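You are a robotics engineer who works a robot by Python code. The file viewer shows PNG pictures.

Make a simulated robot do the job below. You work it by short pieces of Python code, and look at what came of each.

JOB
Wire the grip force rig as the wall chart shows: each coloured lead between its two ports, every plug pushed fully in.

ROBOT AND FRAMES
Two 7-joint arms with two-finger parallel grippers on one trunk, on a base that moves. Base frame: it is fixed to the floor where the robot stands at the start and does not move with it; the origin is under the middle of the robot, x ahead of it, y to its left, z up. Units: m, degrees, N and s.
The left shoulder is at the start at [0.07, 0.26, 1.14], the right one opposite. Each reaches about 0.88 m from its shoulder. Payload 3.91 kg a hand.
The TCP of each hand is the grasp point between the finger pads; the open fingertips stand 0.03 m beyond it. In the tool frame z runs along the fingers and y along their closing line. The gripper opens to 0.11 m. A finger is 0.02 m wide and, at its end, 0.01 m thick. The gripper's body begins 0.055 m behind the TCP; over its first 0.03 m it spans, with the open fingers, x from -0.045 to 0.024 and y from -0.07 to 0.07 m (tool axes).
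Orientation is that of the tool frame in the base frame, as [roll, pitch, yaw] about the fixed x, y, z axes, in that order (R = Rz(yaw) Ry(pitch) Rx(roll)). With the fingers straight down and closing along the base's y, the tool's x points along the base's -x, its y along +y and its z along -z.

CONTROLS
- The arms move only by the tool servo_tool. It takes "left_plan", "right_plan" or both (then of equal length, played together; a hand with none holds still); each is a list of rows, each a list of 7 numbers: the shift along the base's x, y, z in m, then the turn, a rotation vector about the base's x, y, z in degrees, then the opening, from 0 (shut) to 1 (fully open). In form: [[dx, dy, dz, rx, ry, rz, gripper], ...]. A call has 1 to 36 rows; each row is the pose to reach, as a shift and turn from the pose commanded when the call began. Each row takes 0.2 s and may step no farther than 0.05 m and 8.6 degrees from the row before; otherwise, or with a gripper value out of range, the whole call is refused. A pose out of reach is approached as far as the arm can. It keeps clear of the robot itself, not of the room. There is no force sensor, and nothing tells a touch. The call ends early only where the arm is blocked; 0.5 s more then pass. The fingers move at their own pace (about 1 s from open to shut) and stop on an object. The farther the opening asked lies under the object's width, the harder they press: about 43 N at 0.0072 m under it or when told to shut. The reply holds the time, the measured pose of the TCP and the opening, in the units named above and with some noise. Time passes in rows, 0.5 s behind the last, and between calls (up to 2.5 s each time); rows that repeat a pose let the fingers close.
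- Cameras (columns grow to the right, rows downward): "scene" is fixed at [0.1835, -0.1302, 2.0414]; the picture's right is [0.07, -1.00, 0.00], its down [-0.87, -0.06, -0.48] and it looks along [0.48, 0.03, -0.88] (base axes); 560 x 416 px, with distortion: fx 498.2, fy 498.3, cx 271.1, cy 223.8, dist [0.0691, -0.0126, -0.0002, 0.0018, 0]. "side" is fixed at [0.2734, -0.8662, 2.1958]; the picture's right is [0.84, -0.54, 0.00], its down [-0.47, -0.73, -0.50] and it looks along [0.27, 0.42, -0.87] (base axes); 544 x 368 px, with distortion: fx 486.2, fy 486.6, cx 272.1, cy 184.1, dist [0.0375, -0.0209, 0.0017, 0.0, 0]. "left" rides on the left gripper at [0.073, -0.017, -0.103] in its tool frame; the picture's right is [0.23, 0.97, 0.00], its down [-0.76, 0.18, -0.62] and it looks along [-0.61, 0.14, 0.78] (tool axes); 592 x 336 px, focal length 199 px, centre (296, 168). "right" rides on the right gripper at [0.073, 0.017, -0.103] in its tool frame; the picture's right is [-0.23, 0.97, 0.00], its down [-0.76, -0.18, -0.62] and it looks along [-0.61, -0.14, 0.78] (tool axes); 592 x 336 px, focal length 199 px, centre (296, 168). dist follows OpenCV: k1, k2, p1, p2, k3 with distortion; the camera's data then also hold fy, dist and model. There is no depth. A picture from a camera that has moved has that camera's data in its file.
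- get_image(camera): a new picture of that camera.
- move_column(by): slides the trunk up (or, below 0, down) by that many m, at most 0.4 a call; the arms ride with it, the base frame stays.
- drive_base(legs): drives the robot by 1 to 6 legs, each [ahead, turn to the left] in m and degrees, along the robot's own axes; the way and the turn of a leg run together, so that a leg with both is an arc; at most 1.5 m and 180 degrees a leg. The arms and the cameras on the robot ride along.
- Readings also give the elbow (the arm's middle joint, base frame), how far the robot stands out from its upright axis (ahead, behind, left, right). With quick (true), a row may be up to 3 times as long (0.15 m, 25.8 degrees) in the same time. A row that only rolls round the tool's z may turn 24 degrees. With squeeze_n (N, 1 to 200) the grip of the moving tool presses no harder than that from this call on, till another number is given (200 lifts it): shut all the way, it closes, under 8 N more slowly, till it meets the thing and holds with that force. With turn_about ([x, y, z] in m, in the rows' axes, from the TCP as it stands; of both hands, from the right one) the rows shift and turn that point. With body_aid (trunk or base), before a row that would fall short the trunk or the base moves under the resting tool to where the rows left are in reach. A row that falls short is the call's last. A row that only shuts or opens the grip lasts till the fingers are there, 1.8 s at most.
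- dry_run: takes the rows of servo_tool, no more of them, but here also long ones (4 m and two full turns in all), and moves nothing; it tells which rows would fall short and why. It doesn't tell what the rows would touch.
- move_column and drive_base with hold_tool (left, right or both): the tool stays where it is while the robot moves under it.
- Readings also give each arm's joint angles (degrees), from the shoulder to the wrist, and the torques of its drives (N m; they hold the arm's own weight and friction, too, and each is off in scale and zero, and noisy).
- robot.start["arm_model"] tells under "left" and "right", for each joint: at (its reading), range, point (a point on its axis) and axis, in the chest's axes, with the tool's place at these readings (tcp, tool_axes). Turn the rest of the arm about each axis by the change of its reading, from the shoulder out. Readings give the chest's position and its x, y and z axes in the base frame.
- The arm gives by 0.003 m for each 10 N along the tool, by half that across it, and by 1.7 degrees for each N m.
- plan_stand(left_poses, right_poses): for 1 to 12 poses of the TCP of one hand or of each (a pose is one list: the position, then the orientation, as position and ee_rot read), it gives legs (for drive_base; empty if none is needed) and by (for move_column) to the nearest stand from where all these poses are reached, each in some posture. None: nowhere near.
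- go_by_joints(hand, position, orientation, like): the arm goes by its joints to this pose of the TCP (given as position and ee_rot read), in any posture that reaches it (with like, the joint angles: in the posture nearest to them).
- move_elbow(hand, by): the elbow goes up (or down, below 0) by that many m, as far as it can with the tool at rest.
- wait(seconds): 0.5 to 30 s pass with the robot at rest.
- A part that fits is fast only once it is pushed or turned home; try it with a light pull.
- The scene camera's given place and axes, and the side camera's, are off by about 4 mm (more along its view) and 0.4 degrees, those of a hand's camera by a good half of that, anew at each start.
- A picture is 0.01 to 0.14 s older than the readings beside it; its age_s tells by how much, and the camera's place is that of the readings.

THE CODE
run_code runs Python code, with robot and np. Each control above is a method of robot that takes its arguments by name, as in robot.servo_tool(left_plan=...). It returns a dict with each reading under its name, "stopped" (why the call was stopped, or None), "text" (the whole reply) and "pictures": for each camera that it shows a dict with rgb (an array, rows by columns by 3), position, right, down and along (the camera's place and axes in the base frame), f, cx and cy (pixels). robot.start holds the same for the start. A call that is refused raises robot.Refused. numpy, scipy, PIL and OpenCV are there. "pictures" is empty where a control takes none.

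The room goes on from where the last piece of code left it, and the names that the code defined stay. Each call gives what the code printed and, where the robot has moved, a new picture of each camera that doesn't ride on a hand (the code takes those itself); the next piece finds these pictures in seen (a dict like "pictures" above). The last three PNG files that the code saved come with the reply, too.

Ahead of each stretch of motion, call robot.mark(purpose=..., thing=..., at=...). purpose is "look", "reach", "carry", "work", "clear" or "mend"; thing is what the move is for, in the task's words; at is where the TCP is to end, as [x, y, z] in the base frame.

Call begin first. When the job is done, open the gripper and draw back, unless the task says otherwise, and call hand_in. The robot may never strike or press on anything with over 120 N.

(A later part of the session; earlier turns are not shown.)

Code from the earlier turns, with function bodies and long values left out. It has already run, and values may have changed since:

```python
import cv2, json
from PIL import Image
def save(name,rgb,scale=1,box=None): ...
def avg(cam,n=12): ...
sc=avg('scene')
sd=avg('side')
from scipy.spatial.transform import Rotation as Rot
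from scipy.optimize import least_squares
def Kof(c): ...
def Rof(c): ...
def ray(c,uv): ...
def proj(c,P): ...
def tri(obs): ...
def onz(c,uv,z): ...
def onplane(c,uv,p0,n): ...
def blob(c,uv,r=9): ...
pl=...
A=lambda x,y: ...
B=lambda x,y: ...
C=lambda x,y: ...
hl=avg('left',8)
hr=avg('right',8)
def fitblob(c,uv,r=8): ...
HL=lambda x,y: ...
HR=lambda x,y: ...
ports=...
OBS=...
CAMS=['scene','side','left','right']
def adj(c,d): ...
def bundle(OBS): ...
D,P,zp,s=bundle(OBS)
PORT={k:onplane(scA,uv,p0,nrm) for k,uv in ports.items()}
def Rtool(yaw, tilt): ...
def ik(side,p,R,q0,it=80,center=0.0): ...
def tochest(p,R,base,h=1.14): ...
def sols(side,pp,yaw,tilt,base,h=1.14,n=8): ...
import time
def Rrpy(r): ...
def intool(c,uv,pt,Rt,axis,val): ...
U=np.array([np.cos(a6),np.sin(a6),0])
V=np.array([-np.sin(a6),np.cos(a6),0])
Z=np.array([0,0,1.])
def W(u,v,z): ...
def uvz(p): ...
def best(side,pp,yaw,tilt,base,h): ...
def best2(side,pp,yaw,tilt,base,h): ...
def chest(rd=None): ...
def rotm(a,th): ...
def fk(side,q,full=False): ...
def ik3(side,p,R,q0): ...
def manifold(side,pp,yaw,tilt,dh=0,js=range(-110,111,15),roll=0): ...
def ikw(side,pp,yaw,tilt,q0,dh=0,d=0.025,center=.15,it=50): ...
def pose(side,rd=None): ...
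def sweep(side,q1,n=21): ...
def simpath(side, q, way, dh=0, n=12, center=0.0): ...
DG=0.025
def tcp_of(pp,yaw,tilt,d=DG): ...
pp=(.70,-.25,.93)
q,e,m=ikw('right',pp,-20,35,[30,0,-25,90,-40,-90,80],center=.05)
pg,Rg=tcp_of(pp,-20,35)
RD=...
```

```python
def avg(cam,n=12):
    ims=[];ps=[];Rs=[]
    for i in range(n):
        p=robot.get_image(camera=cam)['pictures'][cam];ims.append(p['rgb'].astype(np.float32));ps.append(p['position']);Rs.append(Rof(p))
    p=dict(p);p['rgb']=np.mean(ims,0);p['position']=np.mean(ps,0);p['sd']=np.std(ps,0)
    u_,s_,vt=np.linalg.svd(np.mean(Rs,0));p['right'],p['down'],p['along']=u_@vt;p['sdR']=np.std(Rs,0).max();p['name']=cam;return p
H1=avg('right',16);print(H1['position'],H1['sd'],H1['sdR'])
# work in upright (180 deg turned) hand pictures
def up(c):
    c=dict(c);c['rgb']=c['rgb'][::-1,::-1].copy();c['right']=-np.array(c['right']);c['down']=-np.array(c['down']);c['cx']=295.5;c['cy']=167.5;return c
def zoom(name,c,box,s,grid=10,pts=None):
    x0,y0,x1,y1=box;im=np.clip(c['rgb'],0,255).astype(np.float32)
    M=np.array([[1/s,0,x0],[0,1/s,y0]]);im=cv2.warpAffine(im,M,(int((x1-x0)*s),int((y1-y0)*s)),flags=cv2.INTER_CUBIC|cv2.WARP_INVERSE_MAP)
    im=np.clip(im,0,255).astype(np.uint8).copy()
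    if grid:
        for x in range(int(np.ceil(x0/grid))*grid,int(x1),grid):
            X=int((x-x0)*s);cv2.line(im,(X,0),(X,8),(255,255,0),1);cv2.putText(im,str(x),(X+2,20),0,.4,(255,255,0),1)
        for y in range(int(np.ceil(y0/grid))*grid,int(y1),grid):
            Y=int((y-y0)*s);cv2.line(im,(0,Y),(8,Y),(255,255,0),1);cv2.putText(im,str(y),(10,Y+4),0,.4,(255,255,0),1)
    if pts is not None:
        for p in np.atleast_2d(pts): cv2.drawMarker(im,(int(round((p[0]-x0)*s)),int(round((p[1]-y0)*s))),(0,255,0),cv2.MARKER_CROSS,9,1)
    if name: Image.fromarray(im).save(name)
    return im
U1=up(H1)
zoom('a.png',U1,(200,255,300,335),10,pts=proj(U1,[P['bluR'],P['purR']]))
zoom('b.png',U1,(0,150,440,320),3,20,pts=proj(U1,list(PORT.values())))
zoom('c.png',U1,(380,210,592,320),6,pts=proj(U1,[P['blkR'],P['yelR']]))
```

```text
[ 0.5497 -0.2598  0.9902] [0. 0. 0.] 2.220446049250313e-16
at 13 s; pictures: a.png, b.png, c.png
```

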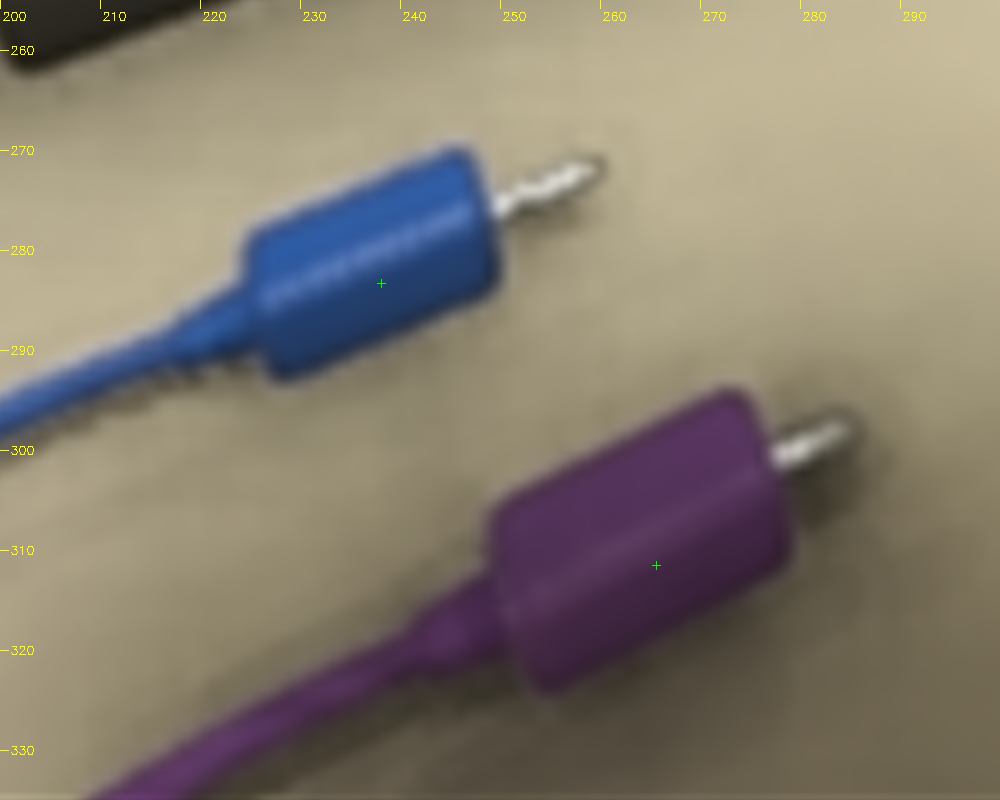

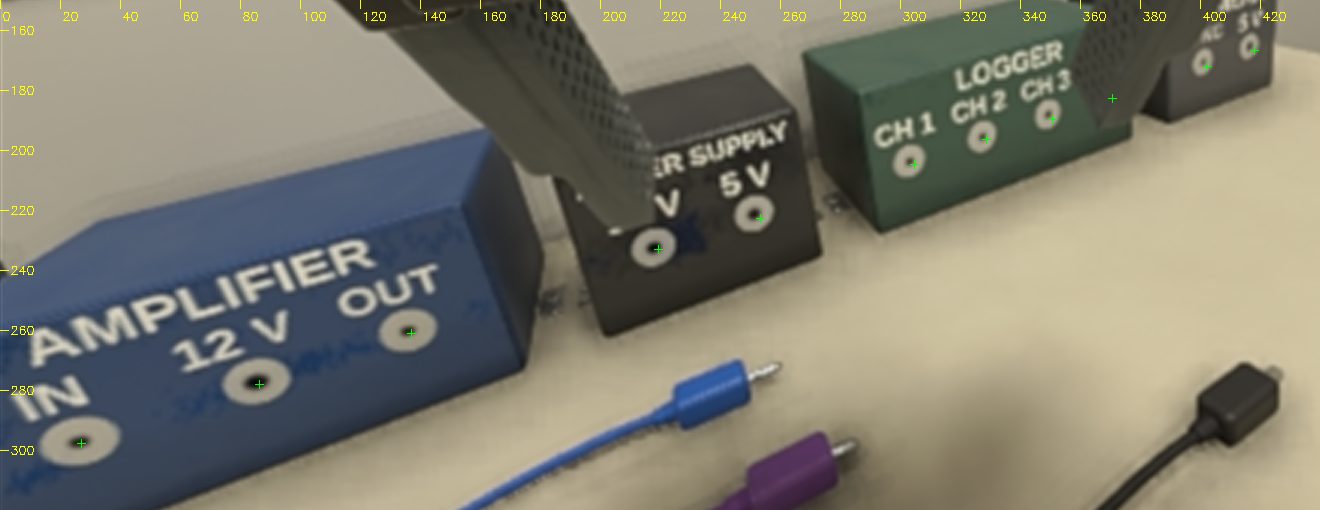

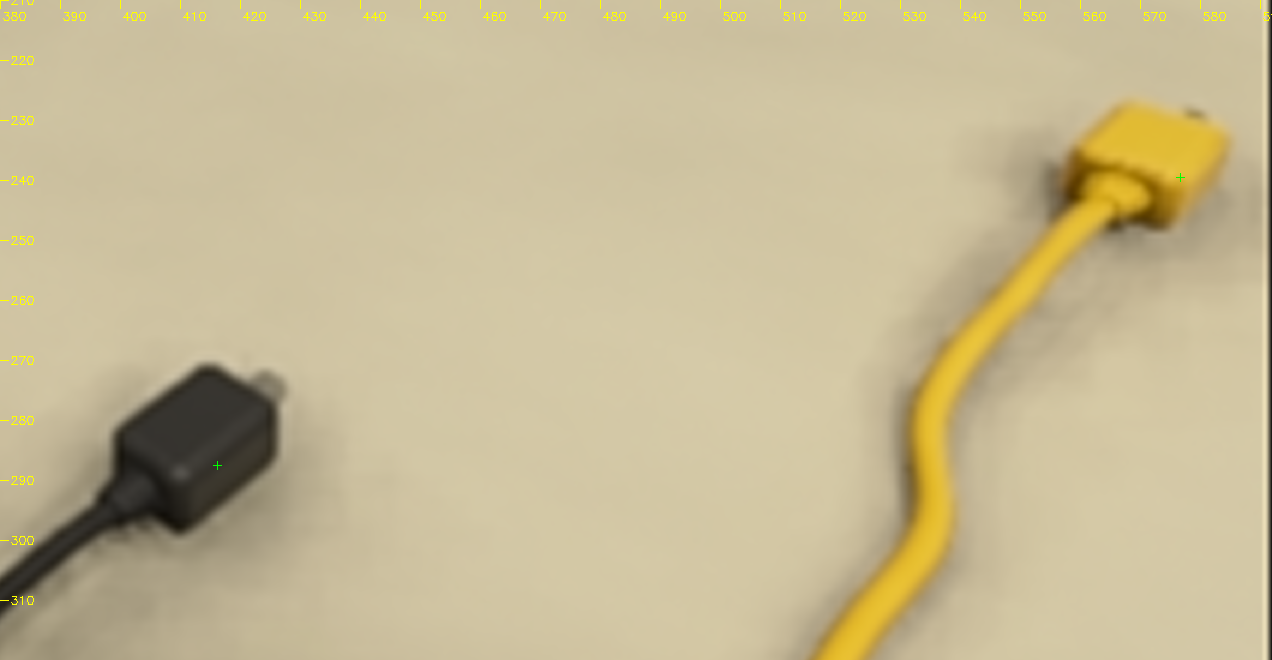

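```python
from scipy.ndimage import map_coordinates, gaussian_filter
from scipy.spatial import ConvexHull
def projp(c,Pts):
    if 'dist' in c: return np.atleast_2d(proj(c,Pts))
    q=(np.atleast_2d(Pts)-np.array(c['position']))@Rof(c).T;return q[:,:2]/q[:,2:]*c['f']+[c['cx'],c['cy']]
def edges(c,pts,nr,rad=2.5):
    ts=np.arange(-rad-1,rad+1.01,.25);X=pts[:,None,:]+nr[:,None,:]*ts[None,:,None]
    im=c['rgb'];pr=np.stack([map_coordinates(im[...,k],[X[...,1],X[...,0]],order=3 if False else 1,mode='nearest') for k in range(3)],-1)
    pr=gaussian_filter(pr,(0,2,0));g=np.linalg.norm(np.gradient(pr,axis=1),axis=2)*4
    g2=g[:,4:-4];i=g2.argmax(1)+4;ar=np.arange(len(i));a,b_,c_=g[ar,i-1],g[ar,i],g[ar,i+1]
    off=ts[i]+.25*np.clip(.5*(a-c_)/np.minimum(a-2*b_+c_,-1e-6),-1,1)
    ok=(i>4)&(i<len(ts)-5)&(b_>6)
    return pts+nr*off[:,None],ok,b_
RR=0.0095
def ring(cen,r=RR,n=48):
    th=np.linspace(0,2*np.pi,n,endpoint=False);return cen+r*(np.outer(np.cos(th),V)+np.outer(np.sin(th),Z))
def fitport(c,cen,rads=(4,2.5,1.5,1.5),mask=None,r0=RR):
    # free: lateral, height, radius at a fixed depth; gives the picture place of the ring centre
    x=np.array([0,0,r0])
    for rad in rads:
        pr=projp(c,ring(cen+x[0]*V+x[1]*Z,x[2]));tg=np.roll(pr,-1,0)-np.roll(pr,1,0);nr=np.c_[tg[:,1],-tg[:,0]];nr/=np.linalg.norm(nr,axis=1)[:,None]
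        E,ok,g=edges(c,pr,nr,rad)
        if mask is not None: ok&=mask(pr)
        f=lambda y:np.sum((projp(c,ring(cen+y[0]*V+y[1]*Z,y[2]))-E)*nr,1)[ok]
        s=least_squares(f,x,loss='cauchy',f_scale=.3,x_scale=.001);x=s.x
    return projp(c,cen+x[0]*V+x[1]*Z)[0],x,float(np.median(np.abs(s.fun))),E[ok]
def darkc(c,uv,r=3):
    g=c['rgb'].mean(2);x,y=int(round(uv[0])),int(round(uv[1]));w=g[y-r:y+r+1,x-r:x+r+1];w2=np.clip((w.max()+w.min())/2-w,0,None)
    ys,xs=np.mgrid[-r:r+1,-r:r+1];return np.array([x+(xs*w2).sum()/w2.sum(),y+(ys*w2).sum()/w2.sum()])
PO1={};Es=[]
for k,uv in {'ampIN':(27,297),'amp12':(85.5,277),'ampOUT':(136,260),'ps12':(218,232),'ps5':(251.5,221),'logCH1':(303,203.5),'logCH2':(327,195.5),'logCH3':(349,188),'camSYNC':(401,170.5),'cam5':(416.5,165.5)}.items():
    cen=onplane(U1,uv,PORT[k],U);a,x,e,E=fitport(U1,cen,rads=(2,1.5,1.5));PO1[k]=a;Es.append(E);print(k,a,darkc(U1,a,2),x[2].round(4),round(e,2),uvz(onplane(U1,a,PORT[k],U)))
sph=[]
for el in np.radians([-90,-60,-30,0,30,60,90]):
    for az in np.radians(np.arange(0,360,30)): sph.append([np.cos(el)*np.cos(az),np.cos(el)*np.sin(az),np.sin(el)])
sph=np.array(sph)
def boxpts(dim,rc=.002): return sph*rc+np.sign(np.round(sph,6)+1e-9)*(np.array(dim)/2-rc)
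BX=np.array([[a,b_,c_] for a in(-1,1) for b_ in(-1,1) for c_ in(-1,1)])
def boxpts(dim,rc=.002): return (BX[:,None,:]*(np.array(dim)/2-rc)+sph[None]*rc).reshape(-1,3)
def Rplug(yaw,pitch=0,roll=0): return Rot.from_euler('ZYX',[yaw,pitch,roll],degrees=True).as_matrix()
def hull_samples(pp2,step=1.0):
    h=ConvexHull(pp2);vs=pp2[h.vertices];e=np.roll(vs,-1,0)-vs;l=np.linalg.norm(e,axis=1);cum=np.r_[0,np.cumsum(l)]
    s=np.arange(0,cum[-1],step);i=np.searchsorted(cum,s,side='right')-1
    return vs[i]+e[i]*((s-cum[i])/l[i])[:,None],np.c_[e[i,1],-e[i,0]]/l[i][:,None]
def fitbox(views,model,x0,prior=None,rads=(3,2,1.5,1.5),mask=None):
    # model(x)-> list per view of (centre,R,dim)
    x=np.array(x0,float)
    for rad in rads:
        data=[]
        for j,c in enumerate(views):
            cen,R,dim=model(x)[j];pts,nr=hull_samples(projp(c,cen+boxpts(dim)@R.T));E,ok,g=edges(c,pts,nr,rad)
            for sgn,rr in((-1,.0048),(1,.003)):
                for t in np.linspace(0,.012,5):
                    a=cen+R[:,0]*sgn*(dim[0]/2+t);ok&=np.linalg.norm(pts-projp(c,a),axis=1)>rr*c['f']/np.linalg.norm(a-c['position'])
            ok&=(pts[:,0]>3)&(pts[:,1]>3)&(pts[:,0]<c['rgb'].shape[1]-4)&(pts[:,1]<c['rgb'].shape[0]-4)
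            if mask is not None: ok&=mask(j,pts)
            data.append((E[ok],nr[ok]))
        def f(y):
            out=[];ms=model(y)
            for c,(E,nr),(cen,R,dim) in zip(views,data,ms):
                out.append(((projp(c,cen+boxpts(dim)@R.T)@nr.T).max(0)-np.sum(E*nr,1))/.3)
            if prior: out.append(prior(y))
            return np.concatenate(out)
        s=least_squares(f,x,loss='soft_l1',x_scale='jac');x=s.x
    return x,float(np.median(np.abs(s.fun))*.3),[d[0] for d in data]
PF={}
for k,uv in {'bluR':(237.3,281.4),'purR':(264,309),'blkR':(412.5,284.5),'yelR':(571.5,237)}.items():
    c0_=onz(U1,uv,.807)
    x,e,E=fitbox([U1],lambda y:[(np.array([y[0],y[1],.807]),Rplug(y[2]),y[3:6])],[c0_[0],c0_[1],-96,.03,.016,.013]);print(k,x,e,projp(U1,[x[0],x[1],.807]));Es+=E;PF[k]=x
zoom('a.png',U1,(200,210,300,335),8,pts=np.vstack(Es))
```

```text
ampIN [ 26.6541 296.8932] [ 26.5946 297.1811] 0.0092 0.07 [0.8417 0.002  0.8407]
amp12 [ 85.6036 276.9633] [ 85.609  277.2098] 0.0092 0.07 [ 0.8417 -0.0448  0.8406]
ampOUT [135.9763 259.9585] [135.7784 260.2409] 0.0092 0.06 [ 0.8416 -0.0917  0.8405]
ps12 [217.8349 232.3217] [217.7814 232.4637] 0.0094 0.06 [ 0.8416 -0.1858  0.8404]
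ps5 [251.2792 220.9785] [251.1905 221.2015] 0.0093 0.07 [ 0.8416 -0.2326  0.8404]
logCH1 [302.9636 203.5443] [303.1775 203.6028] 0.0093 0.07 [ 0.8416 -0.318   0.8403]
logCH2 [327.2225 195.4031] [327.4253 195.4747] 0.0093 0.06 [ 0.8416 -0.3649  0.8401]
logCH3 [349.1599 187.959 ] [349.3074 188.0173] 0.0092 0.09 [ 0.8416 -0.4118  0.8401]
camSYNC [400.8224 170.5238] [401.55  171.223] 0.0092 0.09 [ 0.8415 -0.5439  0.8399]
cam5 [416.314  165.3507] [416.1696 165.1129] 0.0094 0.1 [ 0.8415 -0.5909  0.8397]
bluR [  0.7536  -0.2756 -98.6419   0.027    0.0105   0.0147] 0.06993625367135792 [[237.4328 281.2485]]
purR [  0.7034  -0.2885 -99.5667   0.0274   0.0134   0.0123] 0.23810124128161192 [[264.0026 308.5757]]
blkR [  0.6355  -0.4217 -94.6488   0.0261   0.0127   0.0132] 0.11932526290996748 [[412.4608 284.18  ]]
yelR [  0.5654  -0.6156 -96.5108   0.0258   0.013    0.0132] 0.19837775899777554 [[570.5569 237.3265]]
at 13 s; pictures: a.png
```

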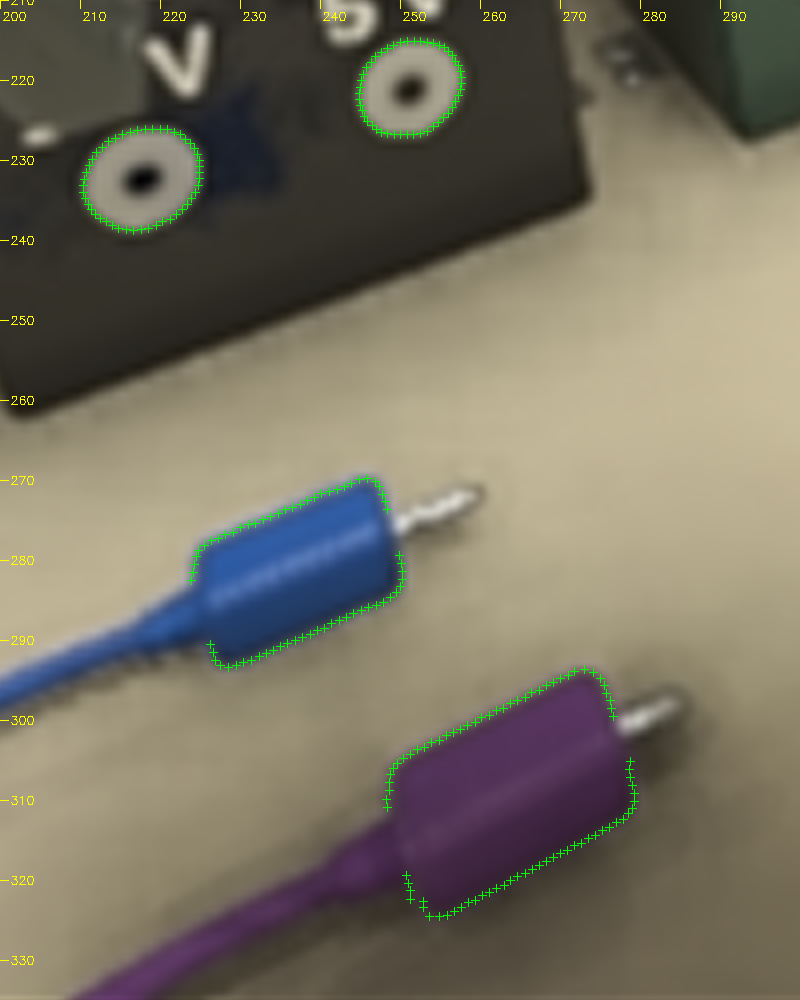

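```python
def down(uv): return np.array([591-uv[0],335-uv[1]])
def fixc(c): c=dict(c);c['cx']=295.5;c['cy']=167.5;return c
# rebuild the observations with the hand cameras in upright form
OB=[]
hlU,hrU=up(hl),up(hr)
for o in OBS:
    if o[0]=='left': OB.append(('left',hlU,o[2],down(o[3]),o[4]))
    elif o[0]=='right': OB.append(('right',hrU,o[2],down(o[3]),o[4]))
    elif o[2] in pl or o[2] in ports: OB.append(o)
for k in ports:
    if k not in ['logSYNC','logCH3','logCH2','camSYNC']: OB.append(('scene',sc,k,ports[k],.3))
for k,a in PO1.items(): OB.append(('right',U1,k,a,.15))
for k,x in PF.items(): OB.append(('right',U1,k,projp(U1,[x[0],x[1],.807])[0],.4))
def pr1(c,p):
    if 'dist' not in c: return projp(c,p)[0]
    q=Rof(c)@(p-c['position']);x,y=q[:2]/q[2];k1,k2,p1,p2,k3=c['dist'];r2=x*x+y*y;f=1+k1*r2+k2*r2*r2
    return np.array([c['f']*(x*f+2*p1*x*y+p2*(r2+2*x*x))+c['cx'],c['fy']*(y*f+p1*(r2+2*y*y)+2*p2*x*y)+c['cy']])
PK=list(PORT)
def bundle2(OB,Pinit,ps=.0003,pr_=.05,extra=None):
    names=sorted(set(o[2] for o in OB)-set(PK));views=[]
    for o in OB:
        if o[0] in('left','right') and not any(o[1] is v for v in views): views.append(o[1])
    vi=[next((j for j,v in enumerate(views) if v is o[1]),-1) for o in OB]
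    nP=len(names);nv=len(views)
    # x: 24 camera offsets, plug z, face u, face slope, port z, 12 port v, points, per view pose noise
    x0=np.concatenate([np.zeros(24),[0.807,.8416,0,.84],[PORT[k]@V for k in PK],np.ravel([Pinit[n] for n in names]),np.zeros(6*nv)])
    def unpack(x):
        Dd={c:x[6*i:6*i+6] for i,c in enumerate(CAMS)};Pp=dict(zip(names,x[40:40+3*nP].reshape(-1,3)))
        for k,v in zip(PK,x[28:40]): Pp[k]=W(x[25]+x[26]*(v+.25),v,x[27])
        return Dd,Pp,x[40+3*nP:].reshape(-1,6)
    def res(x):
        Dd,Pp,dv=unpack(x);r=[]
        cv={'scene':adj(sc,Dd['scene']),'side':adj(sd,Dd['side'])};vv=[adj(v,Dd[v.get('name') or ('left' if v is hlU else 'right')]+dv[j]) for j,v in enumerate(views)]
        for (cn,c,n,uv,s),j in zip(OB,vi): r.append((pr1(cv[cn] if j<0 else vv[j],Pp[n])-np.array(uv))/s)
        for cn in CAMS:
            f=1 if cn in('scene','side') else .55
            r+=[Dd[cn][:3]/np.radians(.35*f),Dd[cn][3:]/(np.array([.003,.003,.005])*f)]
        r.append([(Pp[n][2]-x[24])/.0003 for n in names if n[:4] in pl and 'tip' not in n])
        r.append((dv/np.r_[[np.radians(pr_)]*3,[ps]*3]).ravel())
        return np.concatenate(r)
    s=least_squares(res,x0,x_scale=.001,loss='soft_l1',max_nfev=40);Dd,Pp,dv=unpack(s.x)
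    sig=np.sqrt(np.diag(np.linalg.inv(s.jac.T@s.jac)))
    return Dd,Pp,dv,s,sig
t0=time.time();D2,P2,dv,s,sig=bundle2(OB,P);print(time.time()-t0,s.cost,s.x[24:28],sig[24:28])
for c in CAMS: print(c,np.degrees(D2[c][:3]),D2[c][3:])
for n in P2: print(n,uvz(P2[n]))
print(dv)
```

```text
2.5112335681915283 10.715028314223812 [ 0.8072  0.8425 -0.0002  0.8398] [0.002  0.0022 0.0025 0.0018]
scene [ 0.2824  0.155  -0.1097] [-0.0003  0.0005  0.007 ]
side [-0.04   -0.0845  0.3569] [ 0.0008 -0.0002 -0.0051]
left [-0.0673 -0.0289  0.1345] [ 0.0004 -0.0002  0.001 ]
right [-0.0554  0.0403  0.0716] [-0.0003 -0.     -0.0016]
blkL [0.6479 0.1574 0.8072]
blkR [ 0.675  -0.3527  0.8073]
bluL [0.7896 0.3163 0.8072]
bluR [ 0.7777 -0.1945  0.8072]
purL [0.7283 0.2971 0.8072]
purR [ 0.7288 -0.2127  0.8072]
redL [0.6221 0.566  0.8072]
redR [0.6221 0.0561 0.8072]
yelL [ 0.6225 -0.044   0.8072]
yelR [ 0.6257 -0.5542  0.8072]
gOUT [0.8425 0.1021 0.8398]
ampIN [0.8425 0.0044 0.8398]
amp12 [ 0.8425 -0.0429  0.8398]
ampOUT [ 0.8425 -0.0901  0.8398]
ps12 [ 0.8425 -0.185   0.8398]
ps5 [ 0.8425 -0.2322  0.8398]
logCH1 [ 0.8425 -0.3184  0.8398]
logCH2 [ 0.8426 -0.3655  0.8398]
logCH3 [ 0.8426 -0.4128  0.8398]
logSYNC [ 0.8426 -0.4603  0.8398]
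camSYNC [ 0.8426 -0.5461  0.8398]
cam5 [ 0.8426 -0.5934  0.8398]
[[-0.0001 -0.      0.0001  0.     -0.      0.    ]
 [ 0.      0.0006  0.0002 -0.0001  0.     -0.    ]
 [-0.0001 -0.0005 -0.0001  0.     -0.     -0.    ]]
at 13 s; pictures: none, as the robot has not moved
```

```python
from scipy.interpolate import PchipInterpolator
# hand state: [u,v,z of the grip point, yaw, tilt, opening]; the grip point lies DG beyond the TCP
ST={'right':np.array([.70,-.25,.93,-20,35,1.0])}
def st2pose(s): return tcp_of(s[:3],s[3],s[4],DG)
def mkrows(side,way,vp=.03,vr=6.5,ease=True,nmin=1):
    S_=np.array([ST[side]]+[np.array(w,float) for w in way])
    seg=[max(np.linalg.norm(b_[:3]-a[:3])/vp,np.hypot(b_[3]-a[3],b_[4]-a[4])/vr,.2) for a,b_ in zip(S_[:-1],S_[1:])]
    t=np.r_[0,np.cumsum(seg)];f=PchipInterpolator(t,S_);T=t[-1]
    n=max(int(np.ceil(T+(1.5 if ease and T>1.5 else 0))),nmin)
    while True:
        w=np.ones(n)
        if ease and n>=4: w[0]=.6;w[-1]=.35;w[-2]=.7
        ts=np.cumsum(w)/w.sum()*T;SS=f(ts);SS[-1]=S_[-1]
        p0_,R0=st2pose(S_[0]);rows=[];pp_,Rp=p0_,R0;ok=True
        for s_ in SS:
            p,R=st2pose(s_)
            if np.linalg.norm(p-pp_)>.046 or np.degrees(Rot.from_matrix(R@Rp.T).magnitude())>8.3: ok=False
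            pp_,Rp=p,R;rows.append([float(x) for x in list(p-p0_)+list(Rot.from_matrix(R@R0.T).as_rotvec(degrees=True))+[np.clip(s_[5],0,1)]])
        if ok: return rows,S_[-1]
        n+=1
def dry(side,way,**k):
    rows,_=mkrows(side,way,**k);return len(rows),robot.dry_run(**{side+'_plan':rows})['text']
def show(side):
    p,R=pose(side);pc,Rc=st2pose(ST[side])
    print(side,'t',RD['time_s'],'stopped',RD['stopped'],'err uvz mm',(uvz(p-pc)*1000).round(1),'rot',Rot.from_matrix(R@Rc.T).as_rotvec(degrees=True).round(1),'grip',RD[side+'_grip_width'],'q',RD[side+'_joint angles'],'tq',RD[side+'_joint torques'],'chest z',RD['chest position'][2])
def go(side,way,sq=None,**k):
    global RD
    rows,end=mkrows(side,way,**k);kw={side+'_plan':rows}
    if sq: kw['squeeze_n']=sq
    RD=robot.servo_tool(**kw);ST[side]=end;show(side)
    if RD['stopped'] or 'short' in RD['text']: print(RD['text'])
    return RD
TILT=15
way=[(.755,-.215,.885,-70,22,.45),(.7765,-.192,.847,-97,TILT,.29)]
n,tx=dry('right',way+[(.7777,-.193,.807,-97,TILT,.29)]);print(n,tx)
if 'short' not in tx:
    go('right',way);U2=up(avg('right',12));zoom('a.png',U2,(0,0,592,336),2,50)
```

```text
16 every row is in reach
right t 16.0 stopped None err uvz mm [ 0.8 -0.1 -0.4] rot [ 0.  -0.  -0.1] grip 0.0322 q [43.6, -7.9, -28.3, 48.7, 3.2, -97.7, 113.1] tq [21.38, -5.19, 0.98, 6.56, 0.17, 0.0, 0.02] chest z 1.3291
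at 16 s; pictures: scene, side, a.png
```

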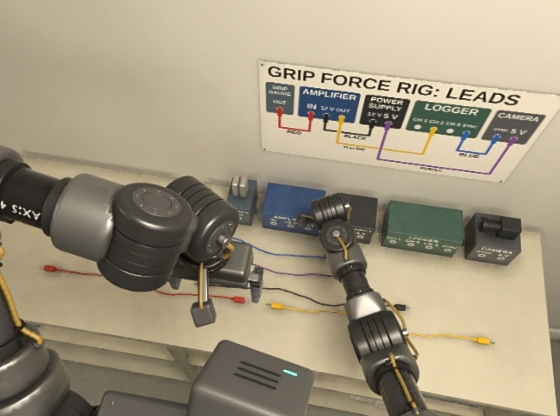

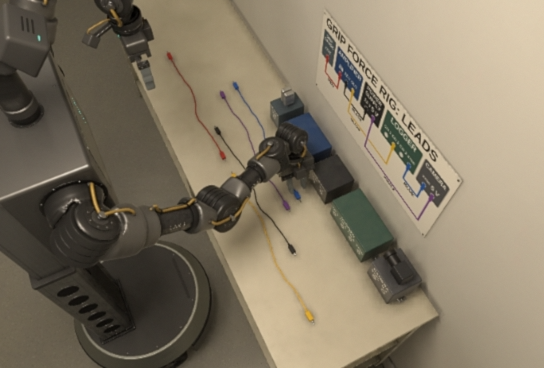

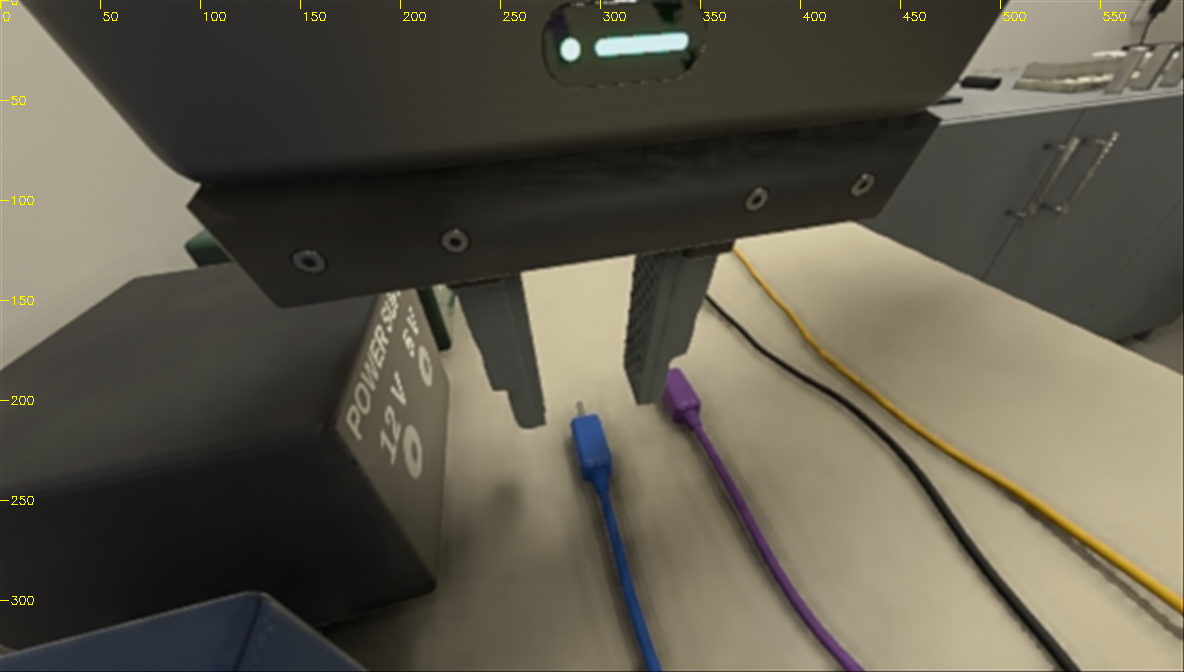

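```python
DIM=np.array([.026,.013,.013])
def fitplug(c,uv,yaw,z=.807,dim=DIM,mask=None,free=False):
    c0_=onz(c,uv,z)
    if free: x,e,E=fitbox([c],lambda y:[(np.array([y[0],y[1],z]),Rplug(y[2]),y[3:6])],[c0_[0],c0_[1],yaw,*dim],mask=mask)
    else: x,e,E=fitbox([c],lambda y:[(np.array([y[0],y[1],y[3]]),Rplug(y[2]),dim)],[c0_[0],c0_[1],yaw,z],mask=mask)
    return x,e,E[0]
x,e,E=fitplug(U2,(295.5,224),-97);print(x,e);a=projp(U2,[x[0],x[1],x[3]])[0];print(a,uvz(onz(U2,a,.807)))
x2,e,E2=fitplug(U2,(295.5,224),-97,free=True);print(x2,e)
OB.append(('right',U2,'bluR',a,.3));Es=[E]
for k,uv in {'ps12':(206.7,225.5),'ps5':(212.5,183)}.items():
    cen=onplane(U2,uv,P2[k],V);a,x,e,E=fitport(U2,cen,rads=(2,1.5,1.5));Es.append(E);print(k,a,darkc(U2,a,2),x,e,projp(U2,P2[k]));OB.append(('right',U2,k,a,.2))
zoom('a.png',U2,(195,160,355,250),8,pts=np.vstack(Es))
i1=zoom(None,U1,(165,160,245,240),7);i2=zoom(None,U1,(345,130,425,210),7)
i3=zoom(None,U2,(225,150,305,230),7);i4=zoom(None,U2,(295,140,375,220),7)
Image.fromarray(np.vstack([np.hstack([i1,i2]),np.hstack([i3,i4])])).save('b.png')
D2,P2,dv,s,sig=bundle2(OB,P2);print(s.cost,s.x[24:28],sig[24:28],np.degrees(D2['right'][:3]),D2['right'][3:],sig[18:24],uvz(P2['bluR']));print(dv)
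```

```text
[  0.753   -0.2774 -96.9888   0.8083] 0.1504796296358251
[295.2155 222.8902] [ 0.7777 -0.1982  0.807 ]
[  0.7528  -0.2782 -96.5572   0.0256   0.013    0.0142] 0.11425637428388313
ps12 [206.4596 225.3601] [206.9036 225.1884] [0.0002 0.0004 0.0087] 0.07461689087565804 [[204.9702 229.9059]]
ps5 [212.5604 182.8032] [213.1759 182.6677] [-0.0003 -0.0001  0.0089] 0.13417844786485045 [[211.4714 185.5037]]
12.656531000191354 [0.8074 0.8408 0.0001 0.8401] [0.0017 0.0007 0.0024 0.0016] [-0.0522  0.0045  0.0736] [ 0.0017  0.0002 -0.0018] [0.0019 0.0018 0.0015 0.0008 0.0014 0.0008] [ 0.7763 -0.1965  0.8074]
[[-0.     -0.0001  0.0001  0.      0.      0.    ]
 [ 0.0002  0.0008  0.0001 -0.0001  0.      0.    ]
 [-0.0005 -0.0007 -0.0001  0.0001 -0.0002 -0.    ]
 [ 0.0002 -0.      0.0001  0.      0.0002 -0.    ]]
at 16 s; pictures: a.png, b.png
```

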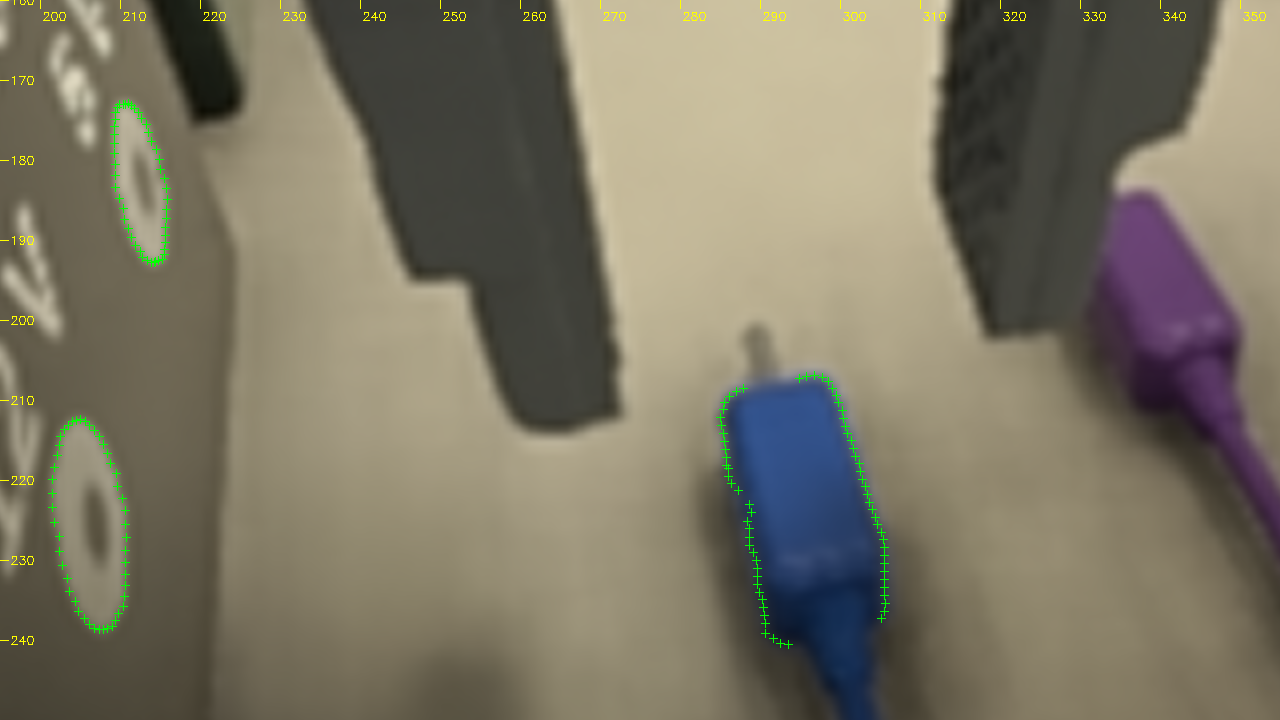

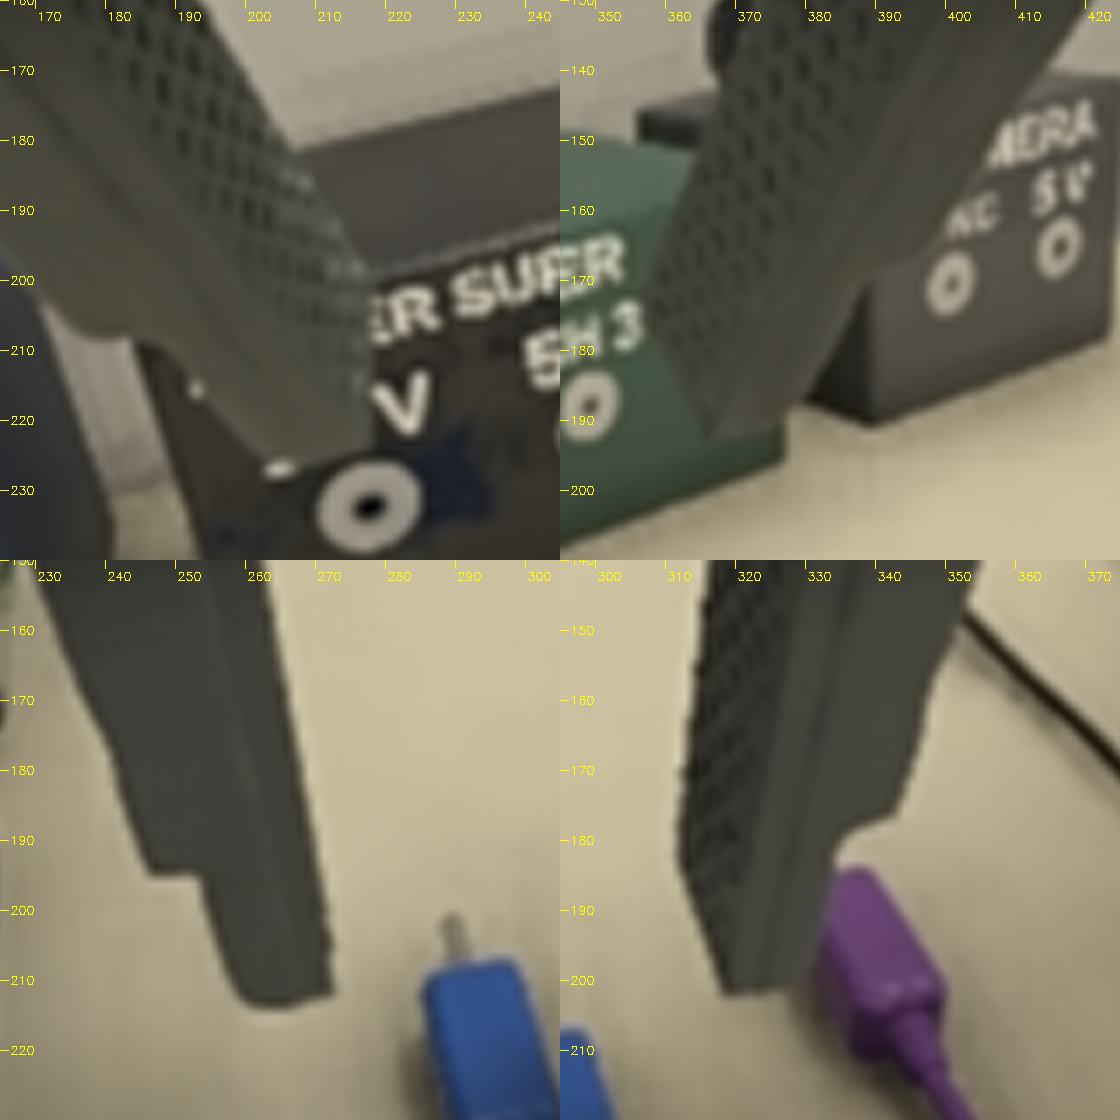

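```python
pc,Rc=st2pose(ST['right']);pm,Rm=pose('right')
print('cam in tool (cmd)',Rc.T@(U2['position']-pc),'(meas)',Rm.T@(U2['position']-pm));print(Rof(U2)@Rc,Rof(U2)@Rm,sep='\n')
p1,R1=tcp_of((.70,-.25,.93),-20,35);print(R1.T@(U1['position']-p1));print(Rof(U1)@R1)
def camtool(side):
    sg=1 if side=='right' else -1
    pos=np.array([.073,.017*sg,-.103]);al=np.array([-.6066,-.1403*sg,.7826]);al/=np.linalg.norm(al)
    rt=np.cross([0,0,1.],al);rt/=np.linalg.norm(rt)
    if rt[1]>0: rt=-rt
    dn=np.cross(al,rt);return dict(position=pos,right=rt,down=dn,along=al,f=199.1,cx=295.5,cy=167.5)
CT={s_:camtool(s_) for s_ in('left','right')};print(CT['right'])
for lab,ct in(('nominal',CT['right']),('adjusted',adj(CT['right'],D2['right']))):
    ob=[((217.5,223.2),.0549,0),((366.3,192.6),-.0549,0),((272.8,212.0),.0161,0),((318.2,202.2),-.0161,0),((218.3,200),.0549,1),((357,174),-.0549,1),((311.6,182.5),-.0161,1)]
    f=lambda y:np.concatenate([projp(ct,[y[0] if k==0 else y[1],w+y[2],y[3]])[0]-uv for uv,w,k in ob])
    s_=least_squares(f,[.01,-.01,0,.028],x_scale=.001);print(lab,s_.x,s_.fun.round(1))
```

```text
cam in tool (cmd) [ 0.074   0.0171 -0.1033] (meas) [ 0.074   0.0162 -0.1038]
[[ 0.2285 -0.9735  0.0017]
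 [ 0.7618  0.1799  0.6223]
 [-0.6062 -0.1409  0.7828]]
[[ 0.2269 -0.9739  0.0021]
 [ 0.7621  0.1789  0.6222]
 [-0.6064 -0.1396  0.7828]]
[ 0.0755  0.0171 -0.1013]
[[ 0.2282 -0.9736 -0.0043]
 [ 0.7585  0.175   0.6277]
 [-0.6104 -0.1465  0.7785]]
{'position': array([ 0.073,  0.017, -0.103]), 'right': array([ 0.2253, -0.9743,  0.    ]), 'down': array([0.7624, 0.1763, 0.6226]), 'along': array([-0.6066, -0.1403,  0.7826]), 'f': 199.1, 'cx': 295.5, 'cy': 167.5}
nominal [ 0.0079 -0.0102  0.0015  0.0268] [ 0.1  0.2  0.4 -0.4  1.2 -0.4 -0.6  0.3 -0.4  0.6 -0.1 -0.4 -0.7  0. ]
adjusted [ 0.0094 -0.0086  0.      0.0255] [ 0.1  0.1  0.4 -0.3  1.2 -0.4 -0.6  0.3 -0.4  0.5 -0.1 -0.3 -0.7  0. ]
at 16 s; pictures: none, as the robot has not moved
```

```python
def camtool(side):
    sg=1 if side=='right' else -1
    pos=np.array([.073,.017*sg,-.103]);h=pos[:2]/np.linalg.norm(pos[:2]);al=np.r_[-h*.6223,.7828];al/=np.linalg.norm(al)
    rt=np.cross([0,0,1.],al);rt/=np.linalg.norm(rt)
    if rt[1]>0: rt=-rt
    return dict(position=pos,right=rt,down=np.cross(al,rt),along=al,f=199.1,cx=295.5,cy=167.5)
CT={s_:camtool(s_) for s_ in('left','right')}
DD=dict(D2)
def toolpose(c):
    # TCP pose that goes with a hand picture's reported camera pose
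    ct=CT[c['name']];R=Rof(c).T@Rof(ct);return c['position']-R@ct['position'],R
def shot(side,n=10):
    raw=up(avg(side,n));c=adj(raw,DD[side]);c['raw']=raw;c['tp'],c['tR']=toolpose(raw);c['st']=ST[side].copy()
    pc,Rc=st2pose(ST[side]);c['err']=c['tp']-pc
    print('cam-derived err uvz mm',(uvz(c['err'])*1000).round(2),'rot',Rot.from_matrix(c['tR']@Rc.T).as_rotvec(degrees=True).round(2));return c
A2=shot('right')
x,e,E=fitplug(A2,(295.5,224),-97);a=projp(A2,[x[0],x[1],x[3]])[0];pb=onz(A2,a,.8074);print(x,e,uvz(pb))
# keep the same commanded TCP but measure the grip point 0.023 past it from now on
pc,Rc=st2pose(ST['right']);DG=.023;ST['right'][:3]=uvz(pc+DG*Rc[:,2])
def fwd(yaw): return np.array([np.cos(np.radians(yaw)),np.sin(np.radians(yaw)),0])
yaw=-96.9;g=uvz(pb-.0022*fwd(yaw)-A2['err']*[1,1,0]);print(g)
go('right',[(g[0],g[1],.8074,yaw,TILT,.27)],vp=.012)
A3=shot('right');zoom('a.png',A3,(215,130,375,250),8)
```

```text
cam-derived err uvz mm [0.15 1.02 0.06] rot [-0.04 -0.11 -0.07]
[  0.7518  -0.2755 -96.9818   0.8091] 0.171323858201518 [ 0.7762 -0.1967  0.8074]
[ 0.7761 -0.1956  0.8074]
right t 17.4 stopped None err uvz mm [ 0.4 -0.1  2.4] rot [-0.1  0.1 -0.2] grip 0.0294 q [44.6, -9.1, -28.1, 38.4, 3.6, -89.0, 113.0] tq [19.35, -5.38, 1.1, 5.36, 0.09, 0.05, 0.01] chest z 1.3297
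cam-derived err uvz mm [-0.02 -1.16  0.82] rot [-0.21 -0.02 -0.11]
at 17 s; pictures: scene, side, a.png
```

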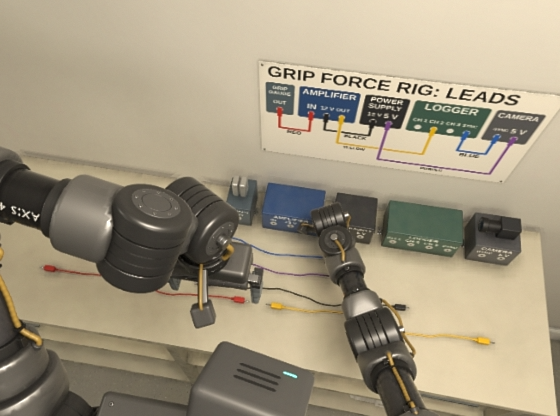

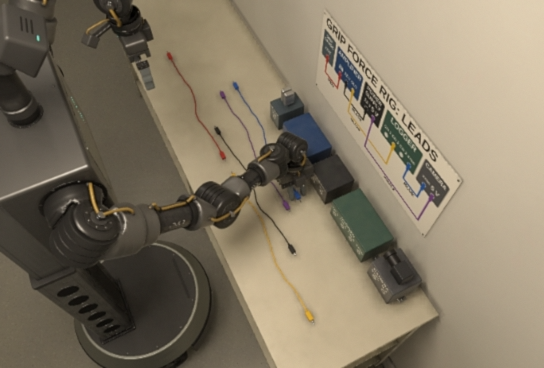

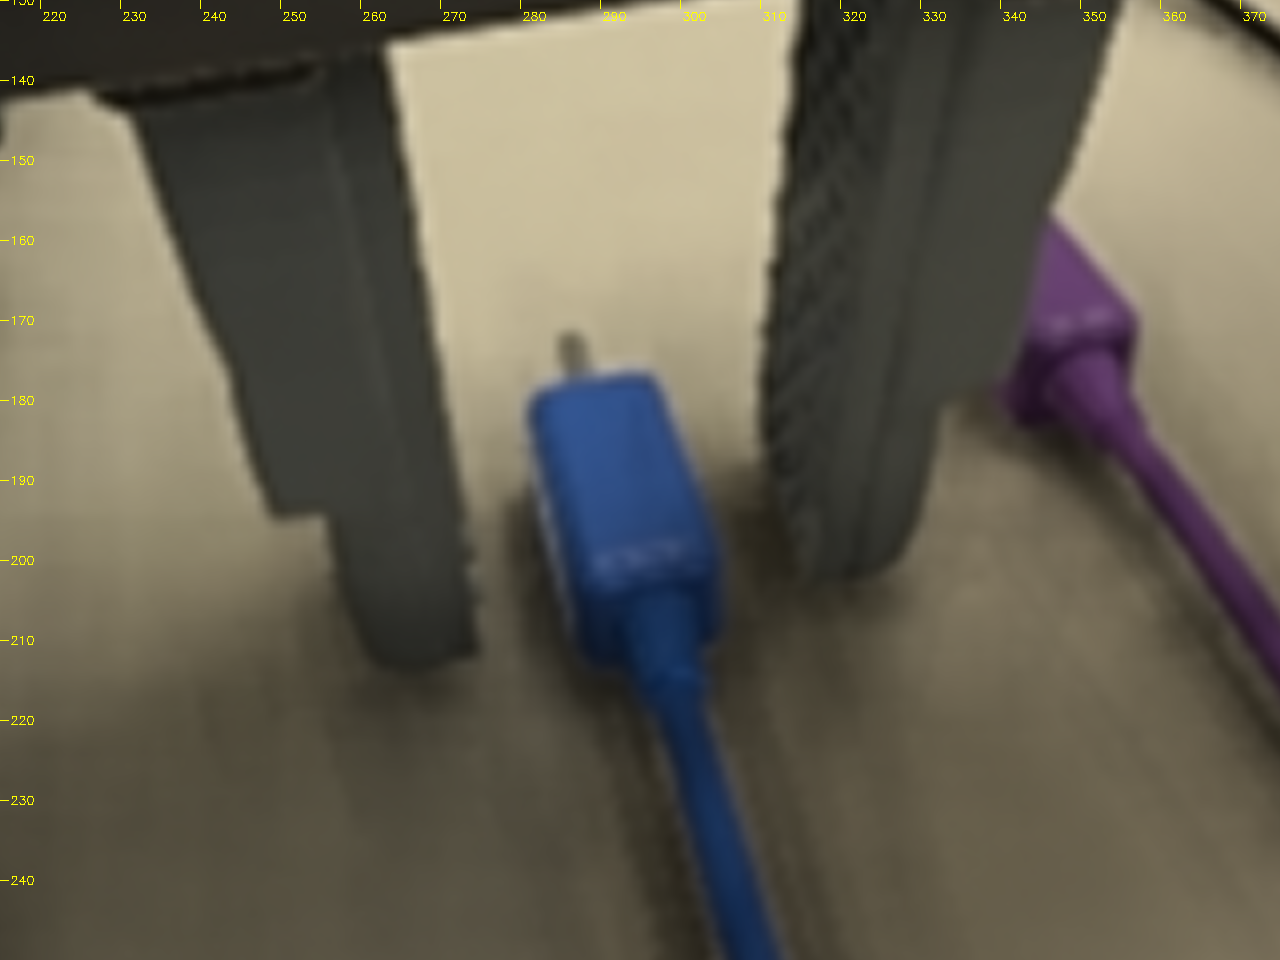

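```python
x,e,E=fitplug(A3,(293,194.5),-97);print(x,e);a3=projp(A3,[x[0],x[1],x[3]])[0];print(a3,uvz(onz(A3,a3,.8074)),projp(A3,pb))
Es=[E];new=[]
for k in ['ps12','ps5']: print(k,projp(A3,P2[k]))
pr=projp(A3,P2['ps12'])[0]
a,x_,e,E=fitport(A3,P2['ps12'],rads=(3,2,1.5,1.5),r0=.009);Es.append(E);print(a,x_,e);new.append(('right',A3['raw'],'ps12',a,.25))
a,x_,e,E=fitport(A3,P2['ps5'],rads=(3,2,1.5,1.5),r0=.009);Es.append(E);print(a,x_,e)
zoom('a.png',A3,(150,120,350,250),6,pts=np.vstack(Es))
print('plug in tool',A3['tR'].T@(onz(A3,a3,.8074)-A3['tp']))
c0,Rc=chest();t,R_=fk('right',RD['right_joint angles']);print(uvz(c0+Rc@t-st2pose(ST['right'])[0]))
```

```text
[  0.7515  -0.2777 -96.7155   0.8077] 0.18856666825502091
[292.5624 193.9026] [ 0.7763 -0.198   0.8074] [[293.1021 195.0078]]
ps12 [[179.9898 188.7543]]
ps5 [[194.135  147.1672]]
[181.0683 186.9342] [-0.002  -0.0004  0.0091] 0.05529608724602604
[194.4552 145.2838] [-0.0022  0.0004  0.0097] 0.0898347223076788
plug in tool [-0.0009  0.0003  0.0241]
[ 0.0005 -0.0008  0.0022]
at 17 s; pictures: a.png
```

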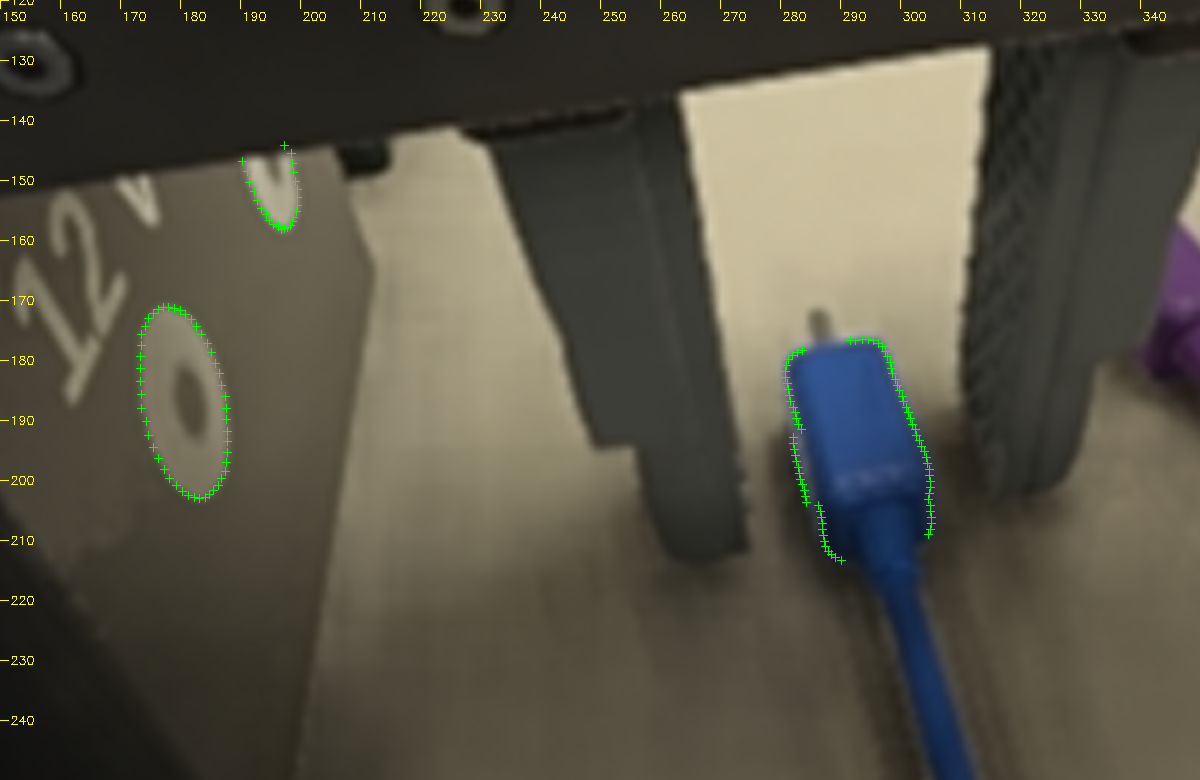

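```python
OB.append(new[0]);OB.append(('right',A3['raw'],'bluR',a3,.35))
s0=ST['right'].copy();s0[2]+=.0015;s1=s0.copy();s1[5]=0
go('right',[s0,s1],sq=30,nmin=2,ease=False)
A4=shot('right')
a,x_,e,E=fitport(A4,P2['ps12'],rads=(3,2,1.5,1.5),r0=.009);print(a,'before',new[0][3],'per mm up',projp(A4,P2['ps12']-[0,0,.001])-projp(A4,P2['ps12']))
zoom('a.png',A4,(215,130,375,250),8)
```

```text
right t 19.5 stopped None err uvz mm [0.7 0.4 1. ] rot [-0.1  0.1 -0.1] grip 0.013 q [44.6, -9.1, -28.1, 38.6, 3.7, -89.2, 112.9] tq [20.23, -4.91, 0.88, 6.03, 0.15, 0.11, 0.03] chest z 1.3287
cam-derived err uvz mm [ 0.36 -0.81 -0.45] rot [-0.2   0.06 -0.1 ]
[181.97   186.3829] before [181.0683 186.9342] per mm up [[0.7158 1.3205]]
at 20 s; pictures: scene, side, a.png
```

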